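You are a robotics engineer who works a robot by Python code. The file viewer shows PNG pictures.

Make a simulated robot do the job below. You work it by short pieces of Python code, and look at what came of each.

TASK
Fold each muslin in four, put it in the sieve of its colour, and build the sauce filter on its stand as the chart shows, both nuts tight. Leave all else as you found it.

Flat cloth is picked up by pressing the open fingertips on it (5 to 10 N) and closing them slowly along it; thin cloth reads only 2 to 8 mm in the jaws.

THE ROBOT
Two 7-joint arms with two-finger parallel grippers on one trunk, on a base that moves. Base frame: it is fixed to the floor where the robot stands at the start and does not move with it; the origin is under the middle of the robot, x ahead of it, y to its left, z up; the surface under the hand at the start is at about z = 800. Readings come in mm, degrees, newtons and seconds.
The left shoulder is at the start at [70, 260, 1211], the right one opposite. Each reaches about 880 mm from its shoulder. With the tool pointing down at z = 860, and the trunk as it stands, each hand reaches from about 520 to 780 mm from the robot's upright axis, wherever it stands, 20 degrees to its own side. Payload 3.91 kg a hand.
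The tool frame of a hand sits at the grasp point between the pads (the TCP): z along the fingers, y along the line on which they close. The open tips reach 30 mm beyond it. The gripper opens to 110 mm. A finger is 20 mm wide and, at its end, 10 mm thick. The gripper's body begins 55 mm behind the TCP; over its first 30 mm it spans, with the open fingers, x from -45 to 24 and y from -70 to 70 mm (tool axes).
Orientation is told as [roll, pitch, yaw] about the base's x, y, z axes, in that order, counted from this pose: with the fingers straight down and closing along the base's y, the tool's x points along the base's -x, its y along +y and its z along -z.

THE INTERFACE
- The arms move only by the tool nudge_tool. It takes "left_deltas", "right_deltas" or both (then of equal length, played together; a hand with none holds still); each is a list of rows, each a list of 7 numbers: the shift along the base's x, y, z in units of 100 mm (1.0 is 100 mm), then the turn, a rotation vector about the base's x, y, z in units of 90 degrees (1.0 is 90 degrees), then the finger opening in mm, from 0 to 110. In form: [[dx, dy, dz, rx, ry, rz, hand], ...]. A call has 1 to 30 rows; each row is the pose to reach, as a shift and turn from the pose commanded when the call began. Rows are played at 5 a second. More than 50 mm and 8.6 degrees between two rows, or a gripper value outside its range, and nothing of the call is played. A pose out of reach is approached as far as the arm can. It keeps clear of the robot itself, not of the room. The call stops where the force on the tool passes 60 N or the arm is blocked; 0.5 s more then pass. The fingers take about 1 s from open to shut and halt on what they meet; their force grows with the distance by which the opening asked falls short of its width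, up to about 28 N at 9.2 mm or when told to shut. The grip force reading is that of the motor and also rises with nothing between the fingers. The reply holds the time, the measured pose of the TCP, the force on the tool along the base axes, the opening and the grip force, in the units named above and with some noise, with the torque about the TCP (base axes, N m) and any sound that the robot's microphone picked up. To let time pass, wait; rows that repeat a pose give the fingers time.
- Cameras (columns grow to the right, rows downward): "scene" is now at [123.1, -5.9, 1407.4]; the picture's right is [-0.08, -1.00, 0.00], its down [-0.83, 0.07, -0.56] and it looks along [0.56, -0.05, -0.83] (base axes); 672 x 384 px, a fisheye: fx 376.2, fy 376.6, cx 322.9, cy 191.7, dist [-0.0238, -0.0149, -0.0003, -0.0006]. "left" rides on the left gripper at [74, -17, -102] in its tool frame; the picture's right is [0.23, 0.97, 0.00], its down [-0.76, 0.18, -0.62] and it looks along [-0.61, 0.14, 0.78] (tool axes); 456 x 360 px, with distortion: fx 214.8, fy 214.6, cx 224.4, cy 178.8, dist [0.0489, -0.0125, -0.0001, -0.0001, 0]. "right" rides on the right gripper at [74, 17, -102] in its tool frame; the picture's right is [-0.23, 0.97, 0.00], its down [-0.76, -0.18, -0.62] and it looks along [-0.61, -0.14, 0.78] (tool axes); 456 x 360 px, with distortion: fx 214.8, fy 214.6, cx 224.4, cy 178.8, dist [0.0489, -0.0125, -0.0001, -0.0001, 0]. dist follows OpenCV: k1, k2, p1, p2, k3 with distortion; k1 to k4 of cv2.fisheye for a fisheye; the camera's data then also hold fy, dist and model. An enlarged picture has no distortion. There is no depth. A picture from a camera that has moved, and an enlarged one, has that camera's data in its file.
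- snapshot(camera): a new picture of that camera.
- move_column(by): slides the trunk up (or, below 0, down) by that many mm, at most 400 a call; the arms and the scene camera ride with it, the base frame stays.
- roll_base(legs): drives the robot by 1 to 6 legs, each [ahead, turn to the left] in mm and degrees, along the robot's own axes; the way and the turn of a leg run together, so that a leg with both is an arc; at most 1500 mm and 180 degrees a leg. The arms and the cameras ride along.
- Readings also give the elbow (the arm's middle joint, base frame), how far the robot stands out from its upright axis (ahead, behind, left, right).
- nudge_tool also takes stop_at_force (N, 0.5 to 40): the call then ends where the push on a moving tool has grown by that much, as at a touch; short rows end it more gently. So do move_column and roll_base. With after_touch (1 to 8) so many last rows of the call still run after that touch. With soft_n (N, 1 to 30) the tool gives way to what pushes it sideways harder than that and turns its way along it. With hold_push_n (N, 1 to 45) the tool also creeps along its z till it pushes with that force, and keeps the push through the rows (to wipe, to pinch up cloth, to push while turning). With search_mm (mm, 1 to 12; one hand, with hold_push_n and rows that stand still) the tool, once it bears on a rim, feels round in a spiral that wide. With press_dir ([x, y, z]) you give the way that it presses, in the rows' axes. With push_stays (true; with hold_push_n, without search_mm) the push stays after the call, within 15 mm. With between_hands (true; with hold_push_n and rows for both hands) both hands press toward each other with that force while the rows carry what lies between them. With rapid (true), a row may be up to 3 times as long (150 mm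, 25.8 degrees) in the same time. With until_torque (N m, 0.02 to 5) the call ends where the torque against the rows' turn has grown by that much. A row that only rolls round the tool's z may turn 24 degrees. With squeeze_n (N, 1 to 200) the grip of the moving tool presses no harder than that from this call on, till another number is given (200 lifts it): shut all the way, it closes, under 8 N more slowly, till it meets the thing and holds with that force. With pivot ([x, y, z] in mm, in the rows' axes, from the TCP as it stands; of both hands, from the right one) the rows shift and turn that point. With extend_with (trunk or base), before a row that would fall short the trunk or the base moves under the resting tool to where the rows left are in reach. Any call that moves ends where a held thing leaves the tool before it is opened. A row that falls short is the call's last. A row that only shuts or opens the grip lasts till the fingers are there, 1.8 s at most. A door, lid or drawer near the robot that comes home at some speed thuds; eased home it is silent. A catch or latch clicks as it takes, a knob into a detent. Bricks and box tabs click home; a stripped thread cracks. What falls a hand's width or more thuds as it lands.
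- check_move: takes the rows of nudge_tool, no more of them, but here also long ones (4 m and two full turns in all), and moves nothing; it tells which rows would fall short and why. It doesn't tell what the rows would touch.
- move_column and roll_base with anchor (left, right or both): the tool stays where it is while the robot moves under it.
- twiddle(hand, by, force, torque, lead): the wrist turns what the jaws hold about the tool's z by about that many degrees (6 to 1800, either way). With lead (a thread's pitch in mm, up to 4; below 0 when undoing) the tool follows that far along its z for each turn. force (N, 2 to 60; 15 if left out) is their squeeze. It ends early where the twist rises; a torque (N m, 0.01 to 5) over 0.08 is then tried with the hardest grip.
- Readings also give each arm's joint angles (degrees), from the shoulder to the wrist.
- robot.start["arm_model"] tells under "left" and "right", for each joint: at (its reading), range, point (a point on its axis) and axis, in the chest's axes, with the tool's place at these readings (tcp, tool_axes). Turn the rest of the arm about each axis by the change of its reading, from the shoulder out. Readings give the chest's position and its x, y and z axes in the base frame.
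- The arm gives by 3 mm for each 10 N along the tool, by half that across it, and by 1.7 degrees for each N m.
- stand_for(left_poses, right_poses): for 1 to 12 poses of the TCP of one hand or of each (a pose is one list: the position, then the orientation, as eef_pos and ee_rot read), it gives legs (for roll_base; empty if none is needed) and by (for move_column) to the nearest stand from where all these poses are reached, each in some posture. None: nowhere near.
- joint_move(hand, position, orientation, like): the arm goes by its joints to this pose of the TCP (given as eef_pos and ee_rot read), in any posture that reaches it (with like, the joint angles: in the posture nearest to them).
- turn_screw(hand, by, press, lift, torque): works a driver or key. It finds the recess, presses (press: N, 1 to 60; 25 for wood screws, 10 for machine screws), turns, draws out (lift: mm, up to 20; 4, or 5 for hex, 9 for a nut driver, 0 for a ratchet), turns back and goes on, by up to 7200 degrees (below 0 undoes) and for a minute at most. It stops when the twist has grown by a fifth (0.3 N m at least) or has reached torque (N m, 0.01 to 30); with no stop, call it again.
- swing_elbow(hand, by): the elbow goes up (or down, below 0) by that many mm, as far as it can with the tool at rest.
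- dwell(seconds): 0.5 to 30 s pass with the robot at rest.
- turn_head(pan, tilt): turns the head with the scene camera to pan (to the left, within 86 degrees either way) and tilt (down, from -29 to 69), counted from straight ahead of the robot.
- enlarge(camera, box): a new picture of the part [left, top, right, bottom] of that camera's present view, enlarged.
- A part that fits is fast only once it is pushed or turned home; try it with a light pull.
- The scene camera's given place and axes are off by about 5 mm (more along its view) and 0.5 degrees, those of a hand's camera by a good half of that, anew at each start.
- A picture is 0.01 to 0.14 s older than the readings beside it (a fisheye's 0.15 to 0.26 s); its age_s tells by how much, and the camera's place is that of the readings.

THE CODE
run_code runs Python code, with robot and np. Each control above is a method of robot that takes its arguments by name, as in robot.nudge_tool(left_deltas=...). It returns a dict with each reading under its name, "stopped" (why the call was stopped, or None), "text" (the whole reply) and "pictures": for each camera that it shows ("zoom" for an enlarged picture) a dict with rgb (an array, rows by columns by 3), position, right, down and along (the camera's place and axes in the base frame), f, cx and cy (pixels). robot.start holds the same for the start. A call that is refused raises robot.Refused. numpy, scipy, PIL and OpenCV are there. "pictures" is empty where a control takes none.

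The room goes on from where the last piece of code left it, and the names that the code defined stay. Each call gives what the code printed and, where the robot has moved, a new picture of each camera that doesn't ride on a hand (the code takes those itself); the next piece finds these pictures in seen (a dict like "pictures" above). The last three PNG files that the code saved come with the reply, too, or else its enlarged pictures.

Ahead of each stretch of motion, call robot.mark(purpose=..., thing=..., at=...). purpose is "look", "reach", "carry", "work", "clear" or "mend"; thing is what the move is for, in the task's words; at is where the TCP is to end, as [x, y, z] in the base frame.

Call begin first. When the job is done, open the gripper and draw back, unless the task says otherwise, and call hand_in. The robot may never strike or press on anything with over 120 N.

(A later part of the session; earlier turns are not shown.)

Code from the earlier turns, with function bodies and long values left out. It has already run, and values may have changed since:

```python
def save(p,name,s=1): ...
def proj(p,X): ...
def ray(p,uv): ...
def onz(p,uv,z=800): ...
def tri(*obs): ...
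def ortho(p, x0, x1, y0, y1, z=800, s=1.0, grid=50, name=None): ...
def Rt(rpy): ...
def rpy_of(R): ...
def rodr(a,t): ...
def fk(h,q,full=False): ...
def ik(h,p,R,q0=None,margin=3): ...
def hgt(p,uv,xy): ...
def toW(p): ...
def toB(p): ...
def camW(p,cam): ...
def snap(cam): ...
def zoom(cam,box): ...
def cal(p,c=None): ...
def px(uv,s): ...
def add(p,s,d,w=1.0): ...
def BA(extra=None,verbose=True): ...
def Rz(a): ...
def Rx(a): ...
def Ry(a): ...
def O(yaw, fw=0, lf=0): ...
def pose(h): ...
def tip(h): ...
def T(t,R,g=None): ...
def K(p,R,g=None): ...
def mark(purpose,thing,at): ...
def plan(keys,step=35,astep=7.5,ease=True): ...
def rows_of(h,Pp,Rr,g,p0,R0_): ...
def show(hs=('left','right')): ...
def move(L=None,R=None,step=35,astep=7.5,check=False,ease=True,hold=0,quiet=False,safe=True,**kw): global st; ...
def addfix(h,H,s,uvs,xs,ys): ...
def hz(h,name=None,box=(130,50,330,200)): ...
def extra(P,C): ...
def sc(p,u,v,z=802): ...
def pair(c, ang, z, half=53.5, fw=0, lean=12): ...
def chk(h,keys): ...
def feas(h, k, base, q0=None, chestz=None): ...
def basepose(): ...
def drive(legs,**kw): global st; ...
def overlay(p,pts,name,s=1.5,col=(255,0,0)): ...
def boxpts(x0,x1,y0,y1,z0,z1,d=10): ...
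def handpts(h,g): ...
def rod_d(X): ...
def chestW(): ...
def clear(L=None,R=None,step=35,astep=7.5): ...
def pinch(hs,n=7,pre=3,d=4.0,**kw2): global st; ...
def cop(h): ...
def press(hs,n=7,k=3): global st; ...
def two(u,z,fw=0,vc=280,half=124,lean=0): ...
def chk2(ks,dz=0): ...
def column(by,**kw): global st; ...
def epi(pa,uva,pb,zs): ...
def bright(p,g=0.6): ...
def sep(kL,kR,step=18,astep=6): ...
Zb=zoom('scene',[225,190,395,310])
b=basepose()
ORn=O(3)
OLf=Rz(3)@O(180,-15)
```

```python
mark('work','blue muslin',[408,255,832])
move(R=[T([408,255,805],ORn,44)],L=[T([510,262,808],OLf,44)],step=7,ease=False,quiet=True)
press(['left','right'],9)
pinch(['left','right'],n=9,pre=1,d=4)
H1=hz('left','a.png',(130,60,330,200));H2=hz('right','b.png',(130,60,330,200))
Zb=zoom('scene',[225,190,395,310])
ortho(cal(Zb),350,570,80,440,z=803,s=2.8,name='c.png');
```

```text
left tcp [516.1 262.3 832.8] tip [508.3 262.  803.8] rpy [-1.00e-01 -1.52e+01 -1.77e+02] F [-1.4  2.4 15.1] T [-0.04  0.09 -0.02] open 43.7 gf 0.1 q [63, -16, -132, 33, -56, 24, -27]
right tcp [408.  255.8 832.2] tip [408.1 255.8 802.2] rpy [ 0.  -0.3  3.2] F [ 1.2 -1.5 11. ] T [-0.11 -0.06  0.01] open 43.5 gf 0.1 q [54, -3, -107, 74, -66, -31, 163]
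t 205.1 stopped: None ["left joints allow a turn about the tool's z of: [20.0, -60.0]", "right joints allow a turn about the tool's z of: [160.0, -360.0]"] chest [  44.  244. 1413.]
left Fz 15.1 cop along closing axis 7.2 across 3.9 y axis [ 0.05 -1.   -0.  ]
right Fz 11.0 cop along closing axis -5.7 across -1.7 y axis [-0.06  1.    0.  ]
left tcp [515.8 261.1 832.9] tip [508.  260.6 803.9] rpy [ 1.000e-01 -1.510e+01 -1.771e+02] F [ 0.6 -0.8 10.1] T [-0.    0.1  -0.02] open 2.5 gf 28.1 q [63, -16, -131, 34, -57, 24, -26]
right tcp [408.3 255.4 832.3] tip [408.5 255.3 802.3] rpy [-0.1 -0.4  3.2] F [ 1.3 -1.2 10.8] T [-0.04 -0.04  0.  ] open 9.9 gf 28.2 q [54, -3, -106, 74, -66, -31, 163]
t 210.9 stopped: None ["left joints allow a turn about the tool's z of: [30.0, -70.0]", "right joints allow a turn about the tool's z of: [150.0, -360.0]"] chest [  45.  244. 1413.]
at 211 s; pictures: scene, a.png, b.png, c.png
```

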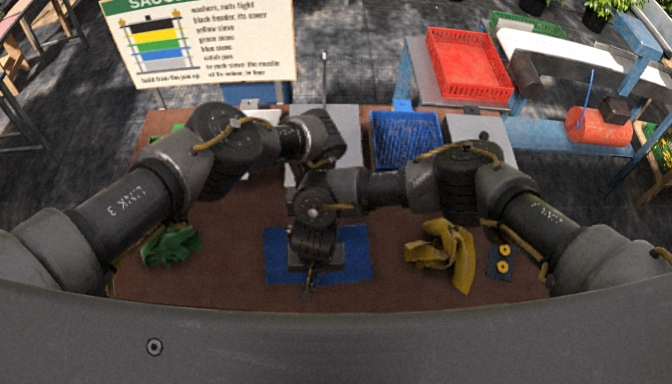

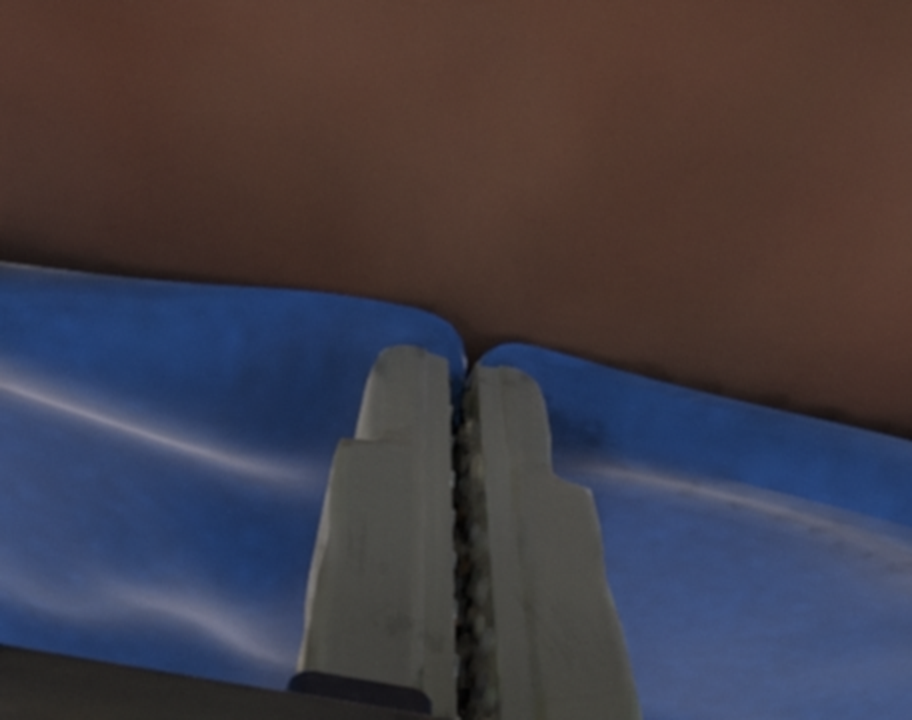

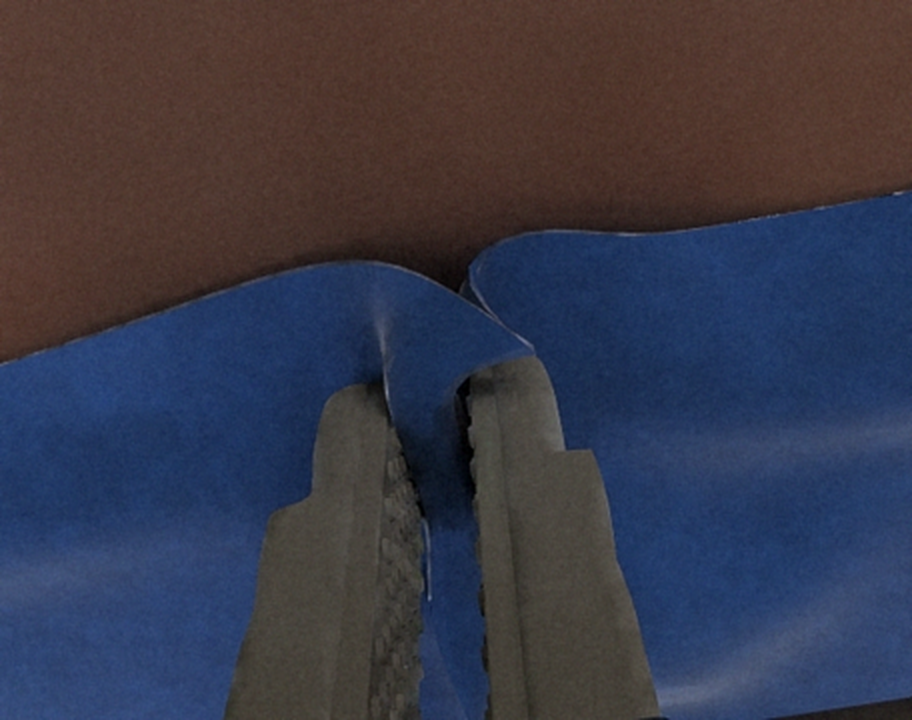

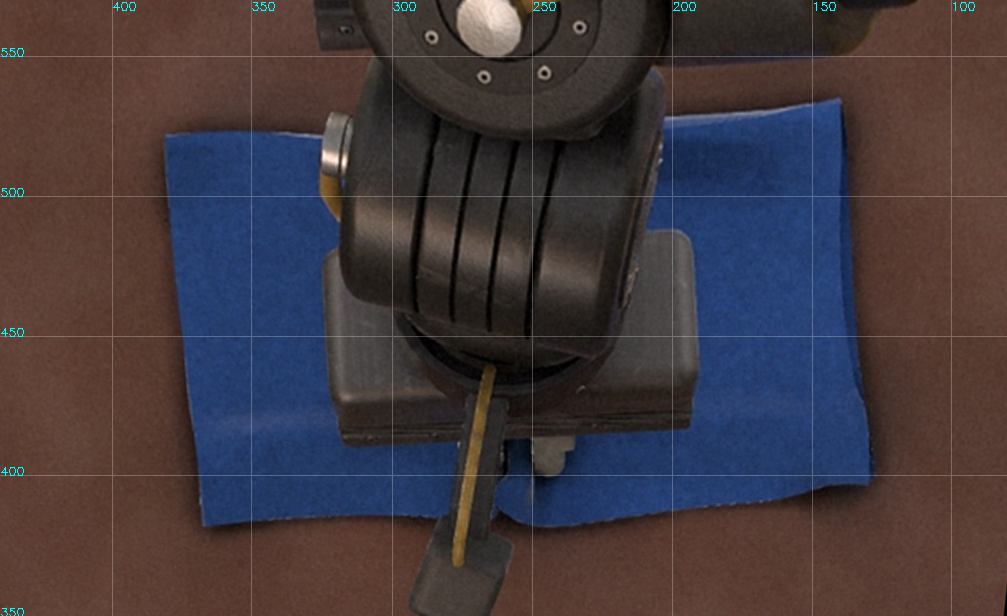

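```python
def pair2(c,ang,z,half=50,fw=0,ll=11,lr=11):
    Z=Rz(ang);c=np.array([c[0],c[1],z],float)
    return T(c+Z@[0,half,0],Z@O(-90,fw,-ll)),T(c-Z@[0,half,0],Z@O(90,fw,lr))
ks=[pair2((460,258),-80,835,50,0,14,3),pair2((470,256),-62,890,50,0,13,7),pair2((485,252),-32,950,50,4,12,10),pair2((500,248),0,1000,50,12,11,11)]
mark('work','blue muslin',[495,305,1028])
move(L=[k[0] for k in ks],R=[k[1] for k in ks],step=[10,16,18,18],astep=6,hold=2)
H1=hz('left','a.png',(60,0,400,230));H2=hz('right','b.png',(60,0,400,230))
Zb=zoom('scene',[260,130,390,260]);save(Zb,'c.png',1.3)
```

```text
left tcp [ 494.   305.  1025.2] tip [499.9 299.3 996.4] rpy [ 11.8 -10.8 -92.4] F [ 0.6 -0.5 -0.5] T [ 0.01  0.07 -0.03] open 2.3 gf 27.9 q [76, 17, -99, 111, -71, -29, 88]
right tcp [ 494.2  192.1 1025.3] tip [500.3 197.8 996.5] rpy [-12.1 -10.8  92.2] F [-0.3  0.8  0.5] T [-0.06 -0.02 -0.01] open 9.7 gf 27.3 q [81, 15, -106, 111, -65, -27, 91]
t 215.3 stopped: None ["left joints allow a turn about the tool's z of: [270.0, -80.0]", "right joints allow a turn about the tool's z of: [80.0, -270.0]"] chest [  47.  245. 1412.]
at 216 s; pictures: scene, a.png, b.png, c.png
```

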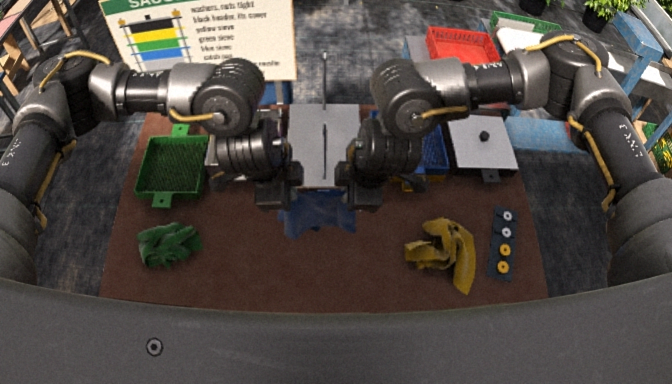

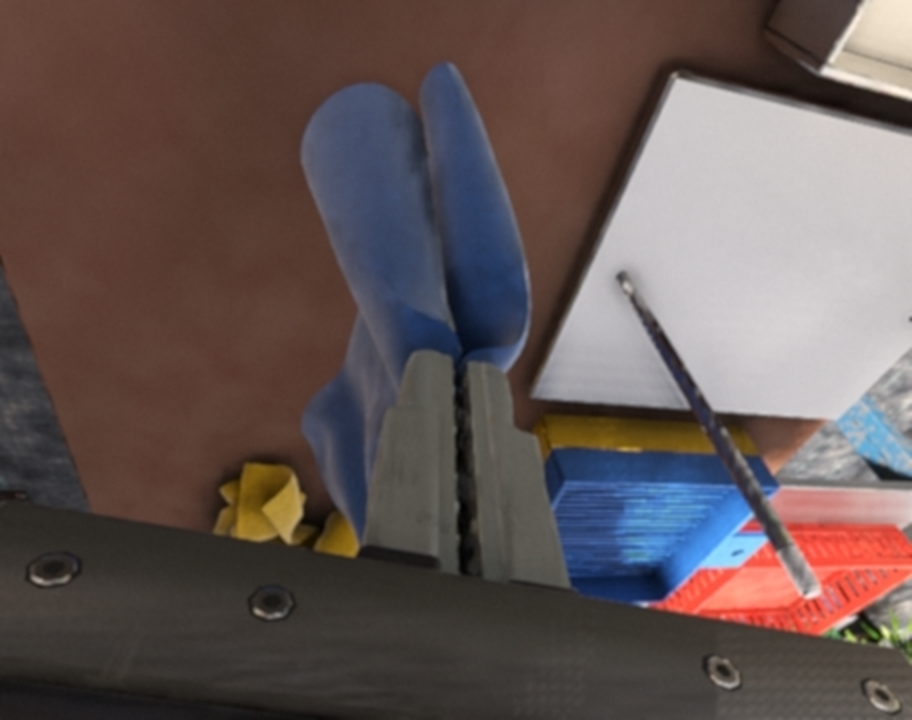

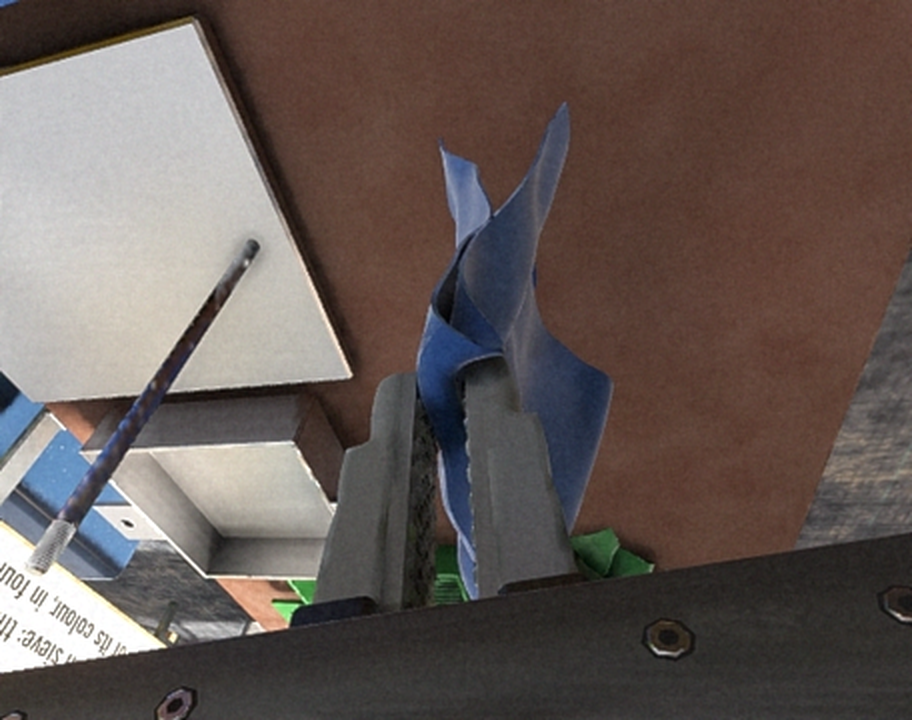

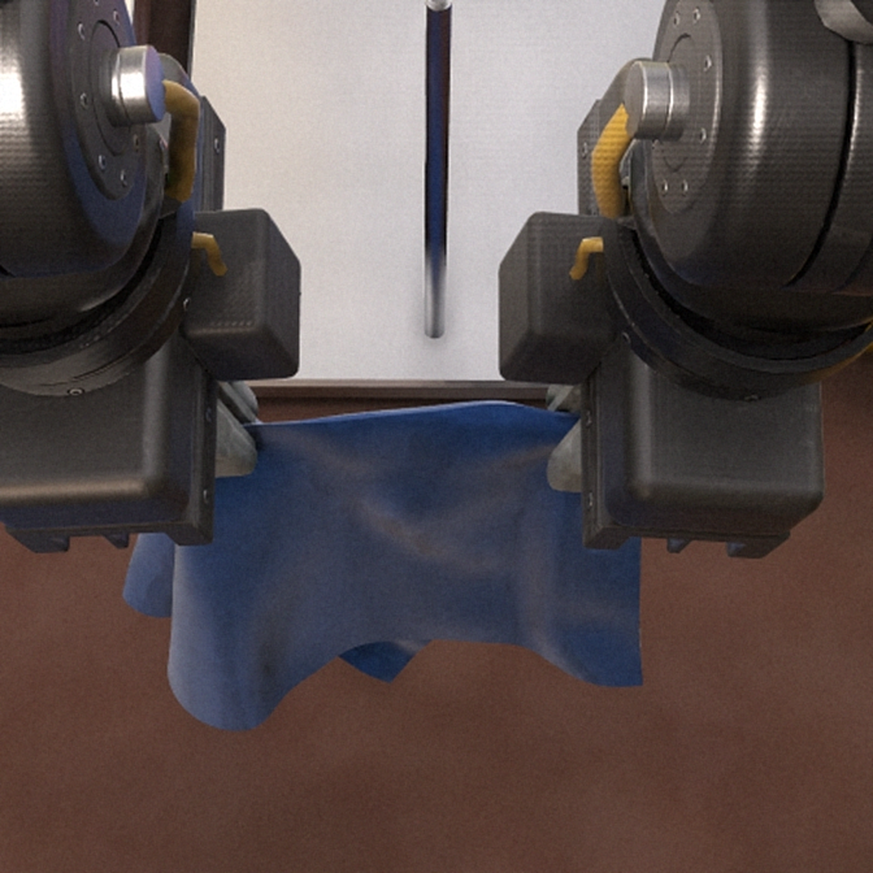

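```python
Zb=zoom('scene',[275,185,365,255]);save(bright(Zb,.7),'c.png',1.4)
H2=hz('right',None,(180,10,320,170));save(bright(H2,.6),'b.png',2)
H1=hz('left',None,(130,0,290,190));save(bright(H1,.6),'a.png',2)
for z in (810,840,870): print(onz(cal(Zb),proj(cal(Zb),onz(cal(zoom('scene',[260,130,390,260])),px((390,682),1.3),z))[0],z).round())
```

```text
[509. 253. 810.]
[496. 253. 840.]
[482. 252. 870.]
at 216 s; pictures: c.png, b.png, a.png
```

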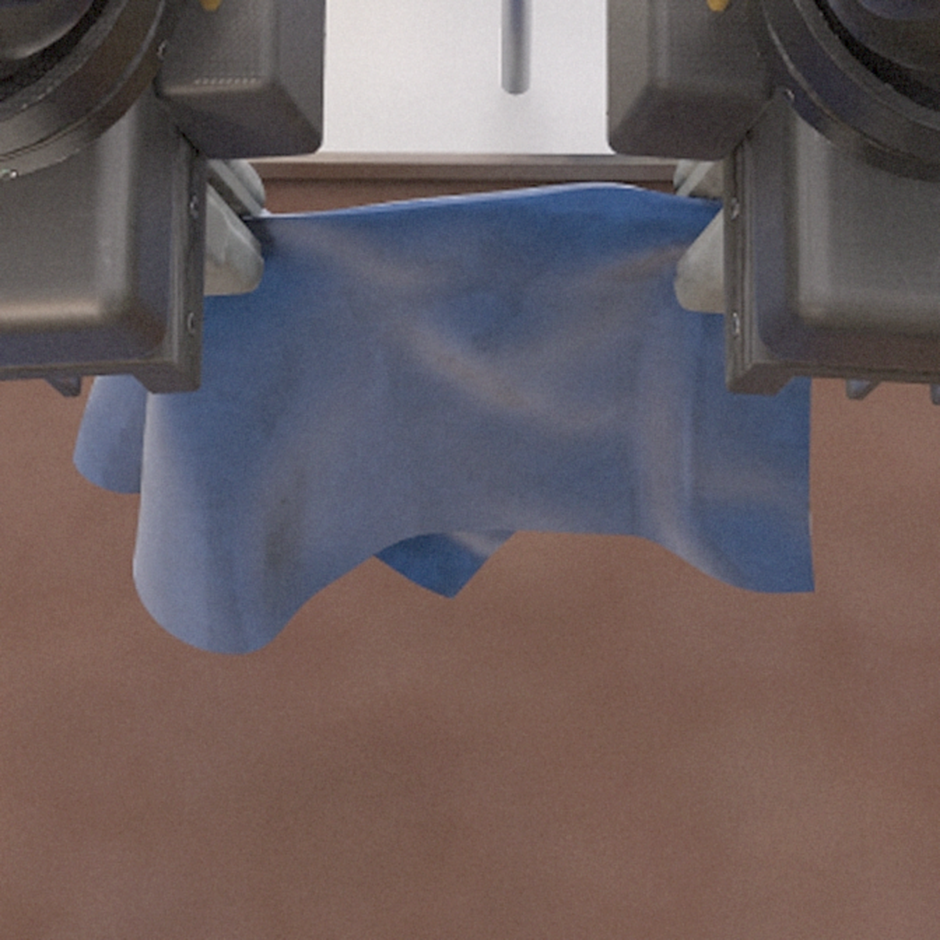

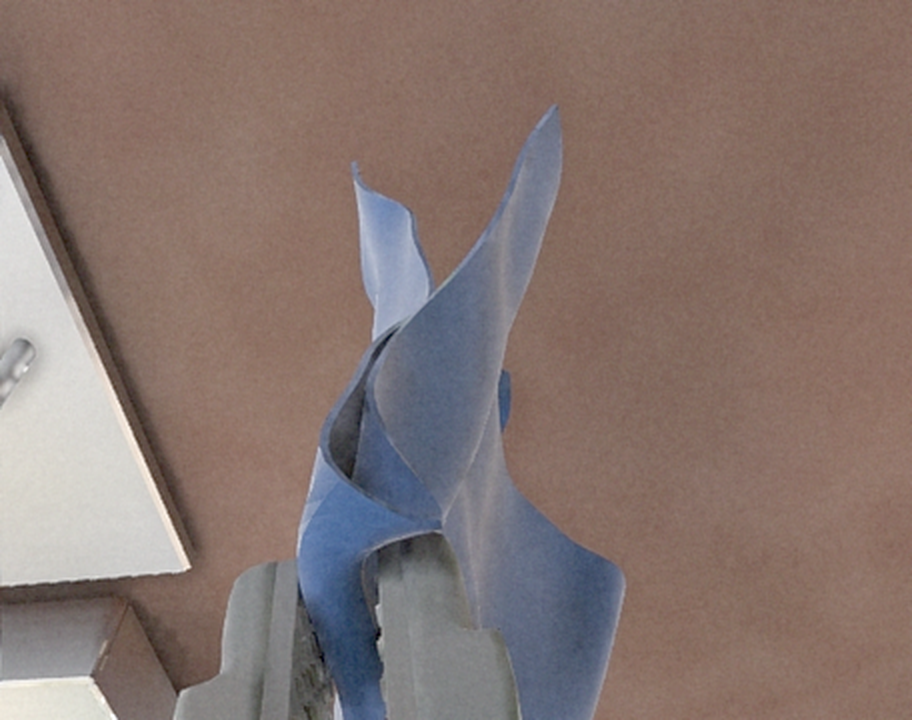

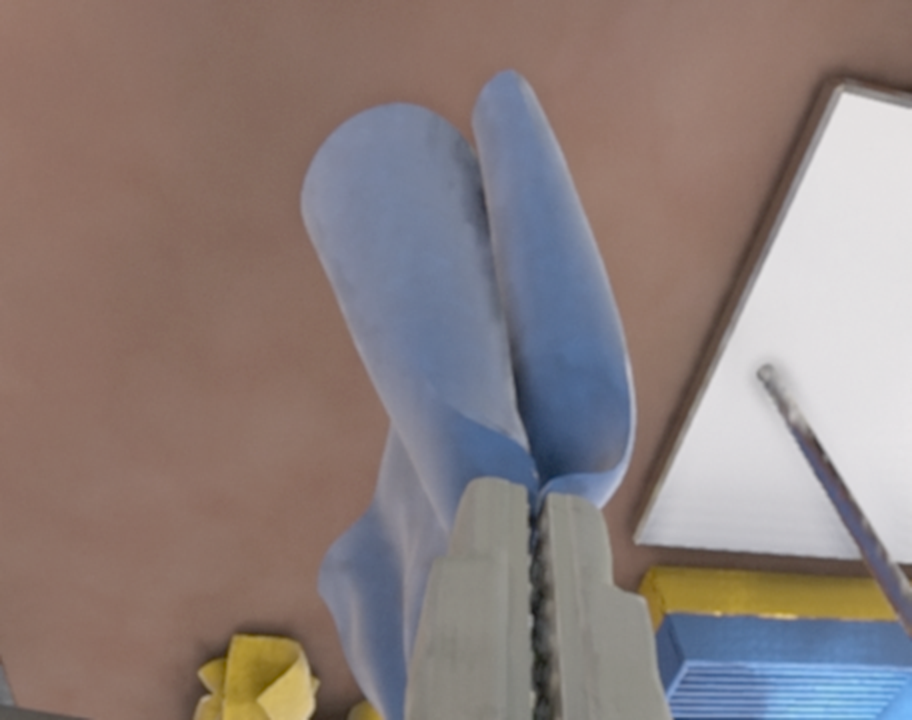

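```python
def tilted(cL,al,ang=0,d=100,fw=12,ll=None,lr=None):
    Z=Rz(ang);cL=np.array(cL,float);a=np.radians(al)
    ll=11-al*.25 if ll is None else ll;lr=11+al*.8 if lr is None else lr
    return T(cL,Z@O(-90,fw,-ll)),T(cL+Z@[0,-d*np.cos(a),-d*np.sin(a)],Z@O(90,fw,lr))
ks=[tilted((500,295,1040),25),tilted((500,290,1070),52)]
mark('mend','blue muslin',[495,290,1100])
move(L=[k[0] for k in ks],R=[k[1] for k in ks],step=16,astep=6,hold=3)
Zb=zoom('scene',[255,150,385,280]);save(bright(Zb,.7),'c.png',1.4)
H2=hz('right',None,(100,0,360,200));save(bright(H2,.6),'b.png',2)
H1=hz('left',None,(100,0,360,200));save(bright(H1,.6),'a.png',2)
```

```text
left tcp [ 493.2  289.  1098.6] tip [ 499.6  290.  1069.3] rpy [ 12.3   1.8 -89.3] F [ 0.4 -1.4 -2.6] T [ 0.02  0.06 -0.01] open 2.1 gf 28.6 q [100, 0, -115, 113, -70, -11, 111]
right tcp [ 495.8  205.4 1008.9] tip [499.6 229.2 991. ] rpy [-19.2 -50.9 105.2] F [-0.3  2.9  2.8] T [-0.15 -0.02 -0.05] open 9.7 gf 26.8 q [60, 37, -98, 106, -19, -7, 42]
t 218.7 stopped: None ["left joints allow a turn about the tool's z of: [290.0, -60.0]", "right joints allow a turn about the tool's z of: [140.0, -230.0]"] chest [  47.  245. 1413.]
at 220 s; pictures: scene, c.png, b.png, a.png
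```

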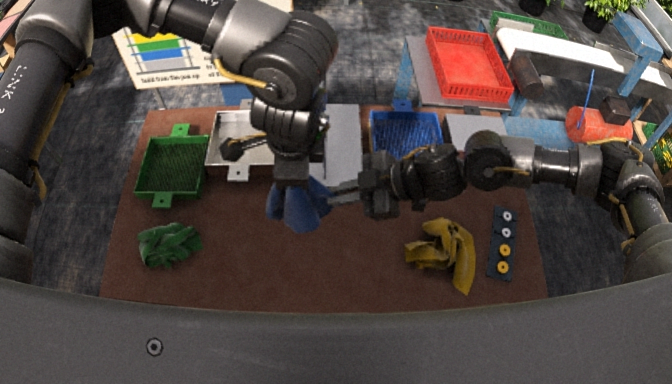

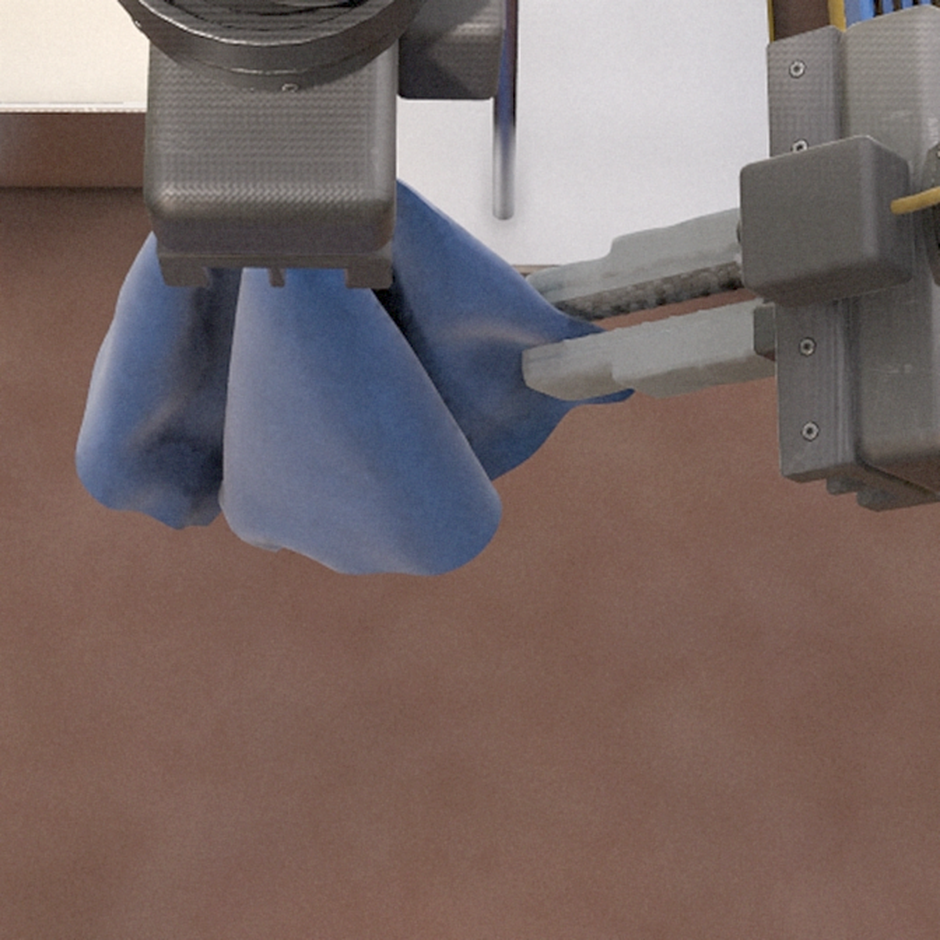

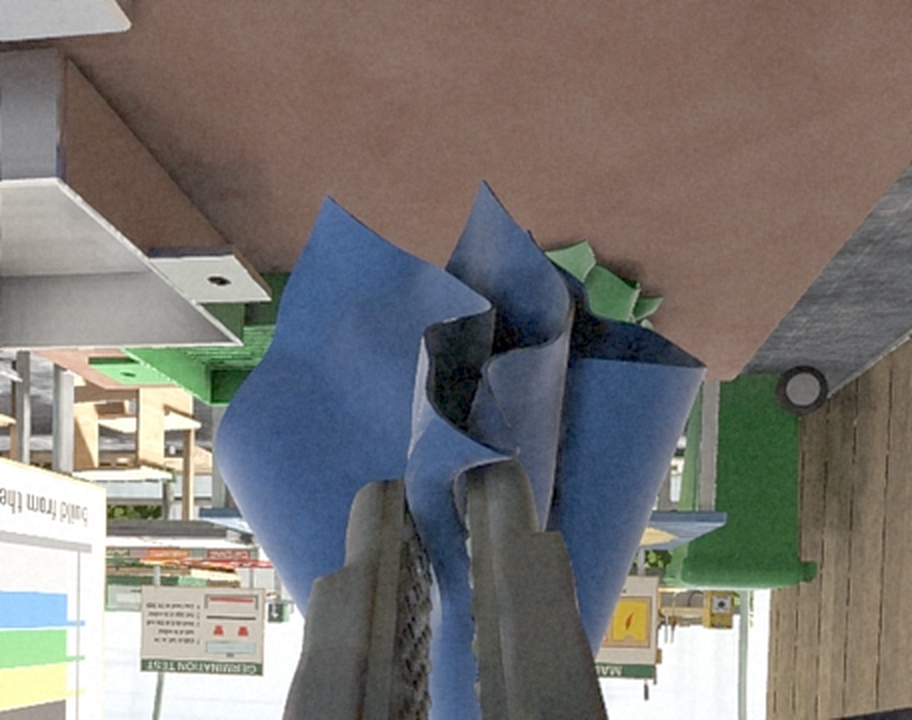

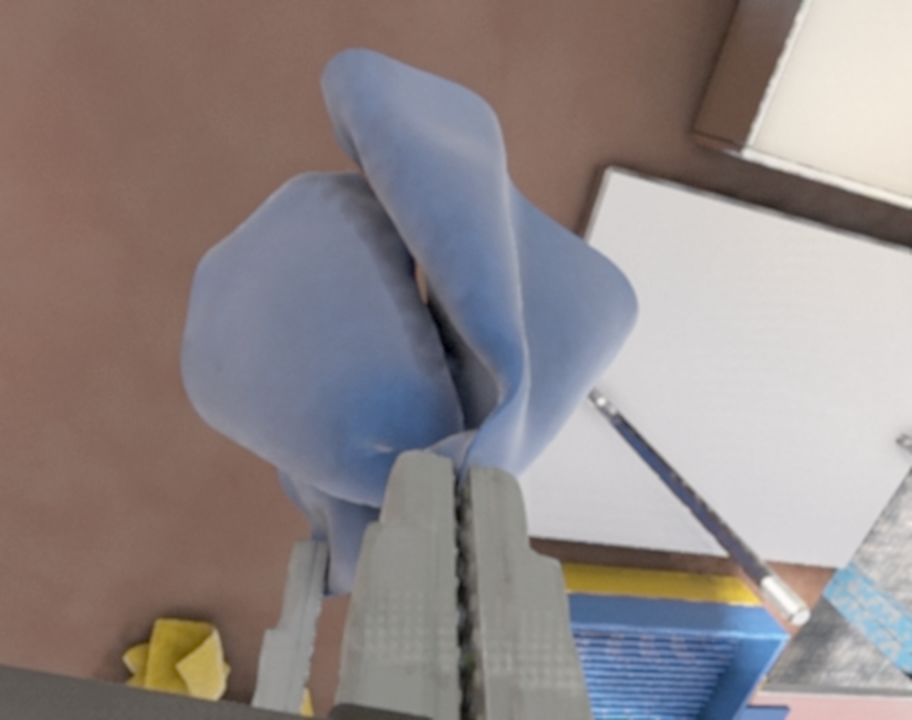

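```python
kR=[T([490,215,1040],O(90,8,35)),T([480,215,1100],O(90,5,15)),T([475,225,1130],O(90,0,10))]
kL=[T([490,305,1050],O(-90,8,-10),0),T([470,325,1040],Rz(10)@O(-90,0,-35),36),T([370,335,990],Rz(50)@O(-90,0,-80),36)]
sep(kL,kR,20,7.5)
mark('mend','blue muslin',[350,355,995])
move(L=kL,R=kR,step=20,hold=4)
r=robot.dwell(seconds=2)
Zb=zoom('scene',[250,130,400,280]);save(bright(Zb,.8),'c.png',1.3)
H1=hz('left',None,(80,20,380,220));save(bright(H1,.6),'a.png',2)
H2=hz('right',None,(80,0,380,200));save(bright(H2,.7),'b.png',2)
```

```text
[93, 87, 88, 94, 103, 115, 124, 129, 135, 142, 151, 160, 172, 184, 199, 207]
left tcp [347.4 354.  995.8] tip [370.  335.1 990.5] rpy [  0.8 -79.9 -40.8] F [ 0.6  0.1 -0.2] T [-0.03  0.01 -0.05] open 36.1 gf 0.1 q [12, 43, -101, 120, 56, -6, 14]
right tcp [ 474.7  219.2 1159.6] tip [ 474.8  224.4 1130. ] rpy [-0.1 -9.9 90. ] F [-0.2  0.   0.1] T [-0.   -0.02  0.  ] open 9.7 gf 27.5 q [98, 11, -98, 114, -71, 2, 104]
t 224.1 stopped: None ["left joints allow a turn about the tool's z of: [180.0, -160.0]", "right joints allow a turn about the tool's z of: [70.0, -280.0]"] chest [  46.  244. 1412.]
at 227 s; pictures: scene, c.png, a.png, b.png
```

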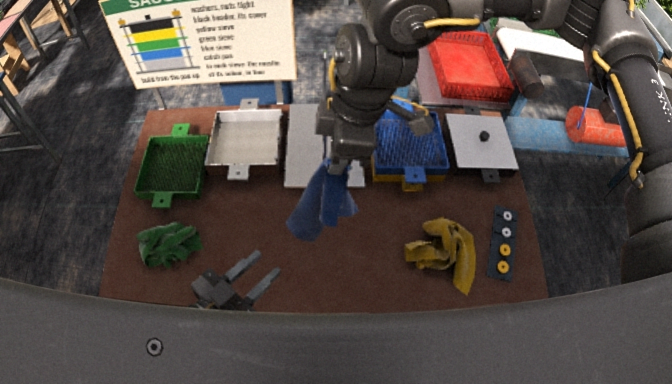

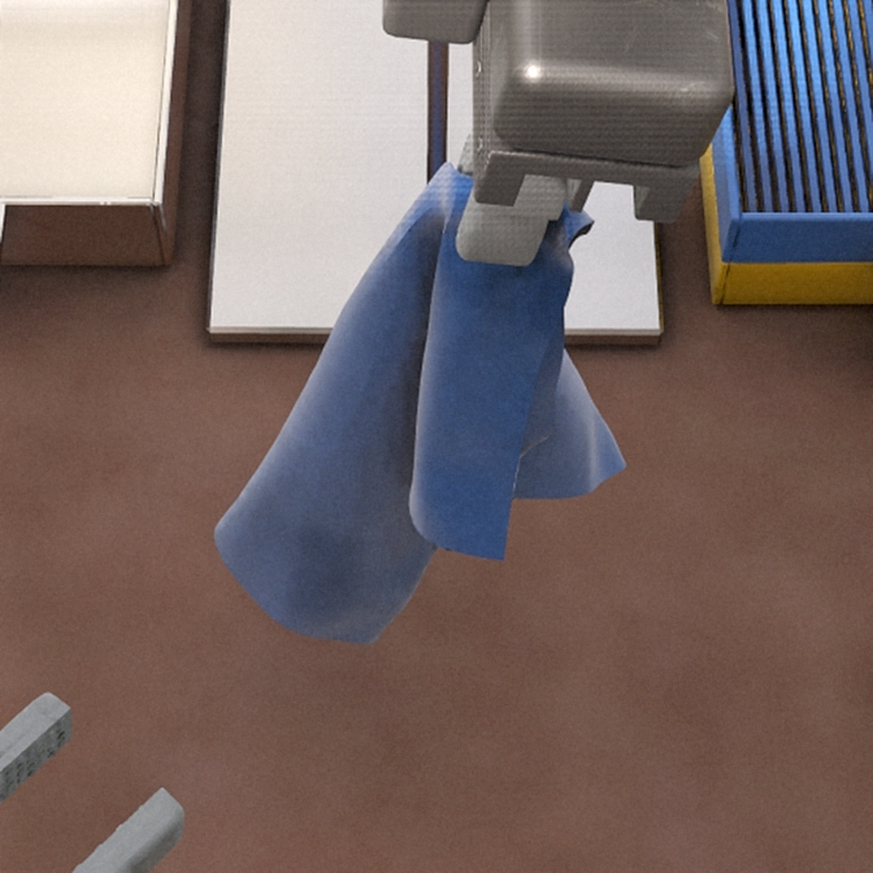

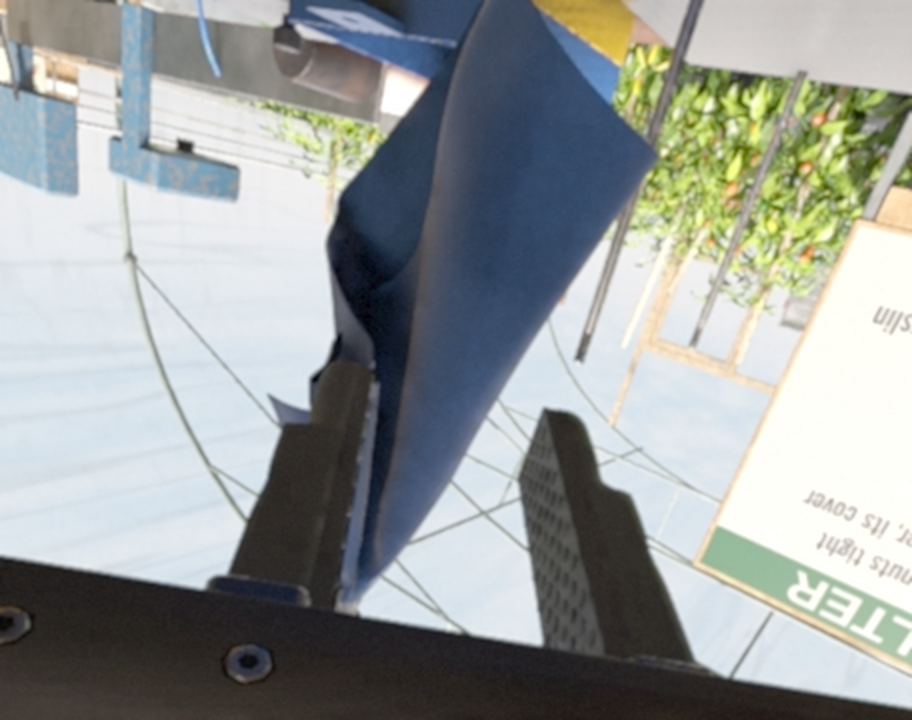

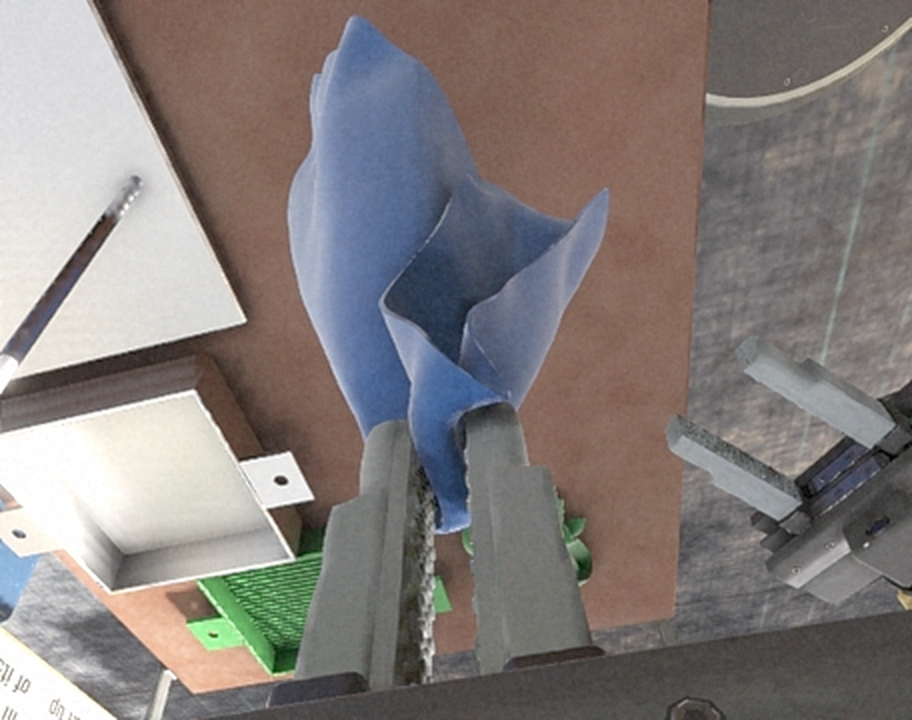

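```python
Zb=zoom('scene',[305,180,365,240]);save(bright(Zb,.7),'c.png',1.3)
H1=hz('left',None,(140,90,240,170));save(bright(H1,.5),'a.png',2)
H2=hz('right',None,(190,15,300,110));save(bright(H2,.7),'b.png',2)
```

```text
at 228 s; pictures: c.png, a.png, b.png
```

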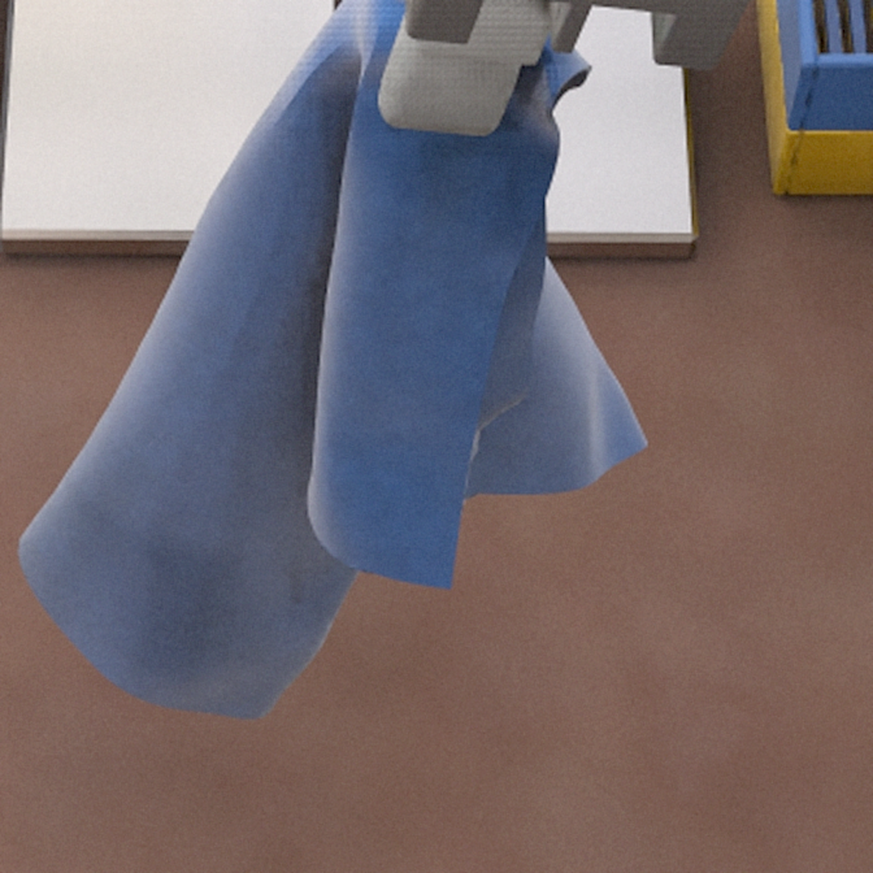

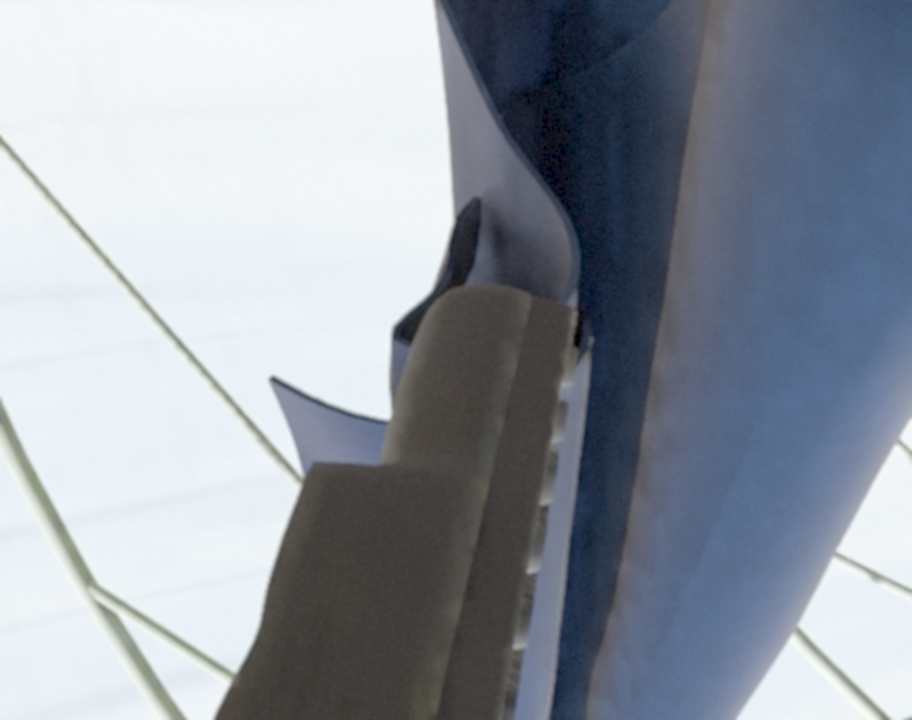

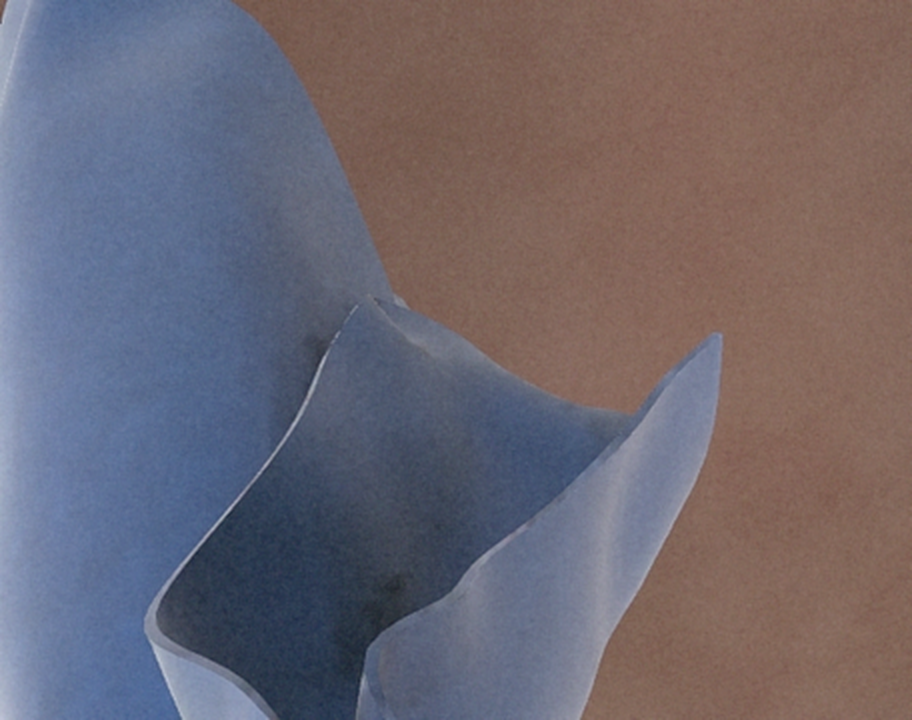

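```python
X,e=tri((cal(Zb),px((451,589),1.3)),(cal(H1),px((271,377),2)),(cal(H2),px((721,334),2)));print(X,e)
print(tri((cal(Zb),px((320,545),1.3)),(cal(H1),px((590,345),2))))
rel=Rz(-62)@(X-tip('right'));print(rel)
tR=np.array([478,232,1130.]);Xn=tR+rel;print(Xn)
OG=Rz(90)@O(-90,0,-84);zt=OG[:,2]
kR=[T(tR,Rz(-30)@O(90,0,5)),T(tR,Rz(-62)@O(90,0,5))]
kL=[T([372,300,Xn[2]+5],Rz(70)@O(-90,0,-82)),T(Xn-45*zt,OG,34)]
if move(L=kL+[T(Xn+20*zt,OG)],R=kR+[kR[-1]],check=True):
    mark('mend','blue muslin',Xn-75*zt)
    move(L=kL,R=kR,step=12,astep=5,hold=4)
    r=robot.dwell(seconds=1.5)
    Zb=zoom('scene',[285,185,355,255]);save(bright(Zb,.7),'c.png',1.3)
    H1=hz('left',None,(150,85,290,195));save(bright(H1,.5),'a.png',2)
```

```text
[ 419.6  219.  1031.5] [1.0, 0.3, 0.9]
(array([ 439.7,  248.6, 1015.5]), [5.9, 5.9])
[-30.63949937  46.18862691 -98.54676523]
[ 447.36050063  278.18862691 1031.45323477]
12 rows: every row is in reach
left tcp [ 372.4  277.8 1039.6] tip [ 402.3  277.8 1036.6] rpy [ -0.6 -84.2   0.6] F [ 0.7  0.1 -0.5] T [-0.   -0.05 -0.02] open 33.2 gf 0.0 q [-16, 3, -70, 112, 69, 2, -18]
right tcp [ 475.3  231.1 1159.4] tip [ 477.6  232.3 1129.5] rpy [ 0.  -4.8 28.1] F [-0.4 -0.   0. ] T [ 0.   -0.04 -0.01] open 9.7 gf 27.6 q [105, 2, -106, 112, -69, 3, 172]
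t 232.1 stopped: None ["left joints allow a turn about the tool's z of: [150.0, -190.0]", "right joints allow a turn about the tool's z of: [0.0, -350.0]"] chest [  47.  244. 1412.]
at 234 s; pictures: scene, c.png, a.png
```

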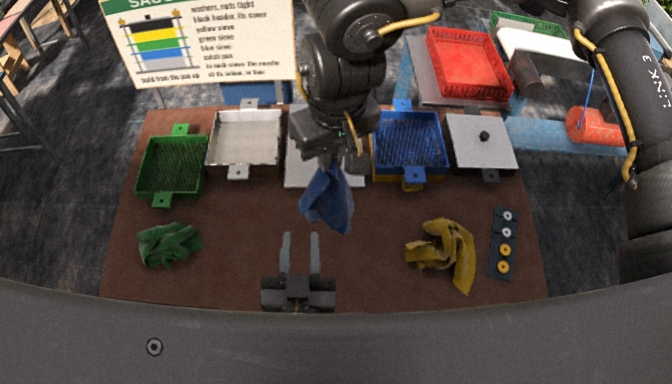

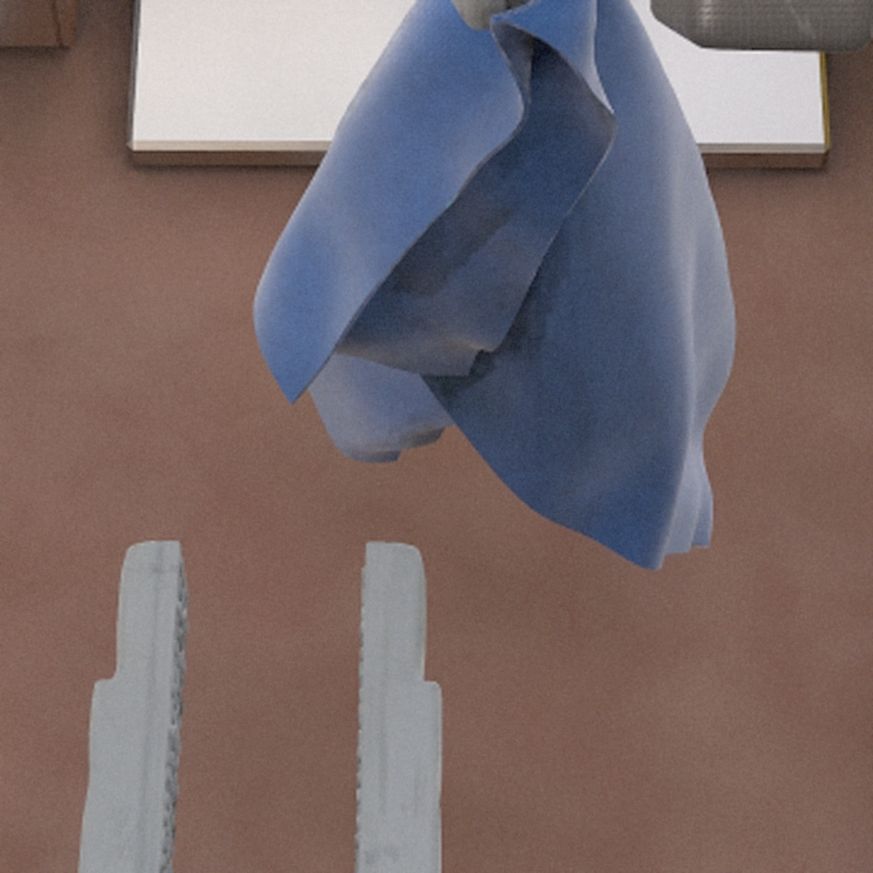

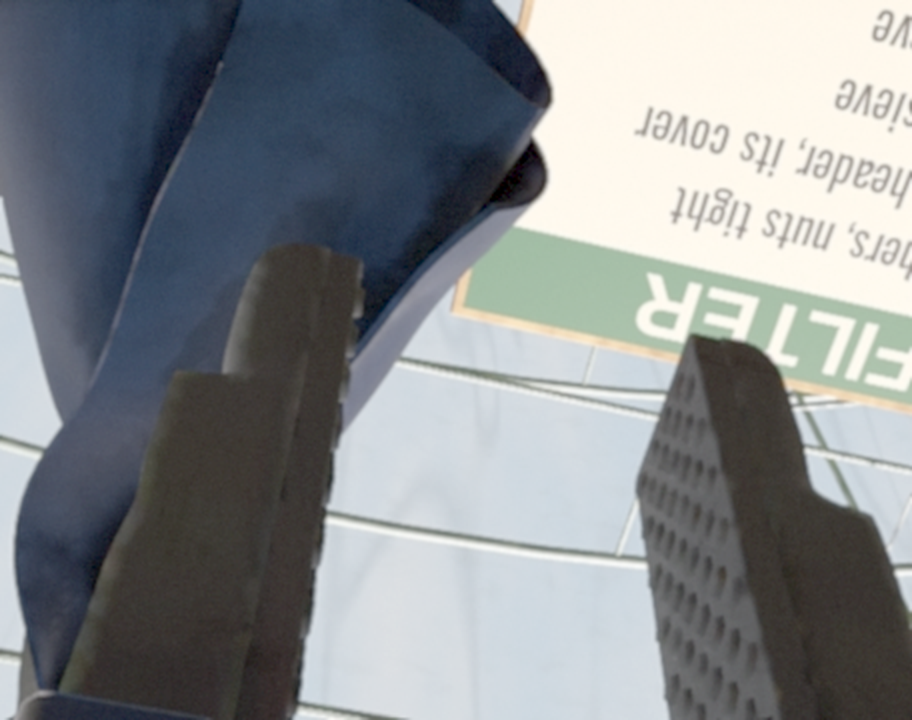

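```python
X,e=tri((cal(Zb),px((294,403),1.3)),(cal(H1),px((488,210),2)));print(X,e)
print(tri((cal(Zb),px((255,315),1.3)),(cal(H1),px((546,180),2))))
OG=Rz(95)@O(-90,0,-78);zt=OG[:,2];tgt=X+[0,-1,3]+20*zt
move(L=[T(tgt-32*zt,OG,34),T(tgt,OG,34)],step=10)
Zb=zoom('scene',[285,185,355,255]);save(bright(Zb,.7),'c.png',1.3)
H1=hz('left',None,(150,85,290,195));save(bright(H1,.5),'a.png',2)
```

```text
[ 439.   275.6 1031.8] [0.7, 0.7]
(array([ 458.5,  284.1, 1031.7]), [0.9, 0.9])
left tcp [ 429.7  274.7 1037. ] tip [ 458.9  277.1 1030.8] rpy [ -0.2 -78.    5. ] F [ 0.5  0.3 -0.3] T [-0.   -0.02 -0.03] open 33.2 gf 0.1 q [-14, -5, -61, 110, 66, -6, -22]
t 235.5 stopped: None ["left joints allow a turn about the tool's z of: [150.0, -40.0]"] chest [  47.  244. 1411.]
at 236 s; pictures: scene, c.png, a.png
```

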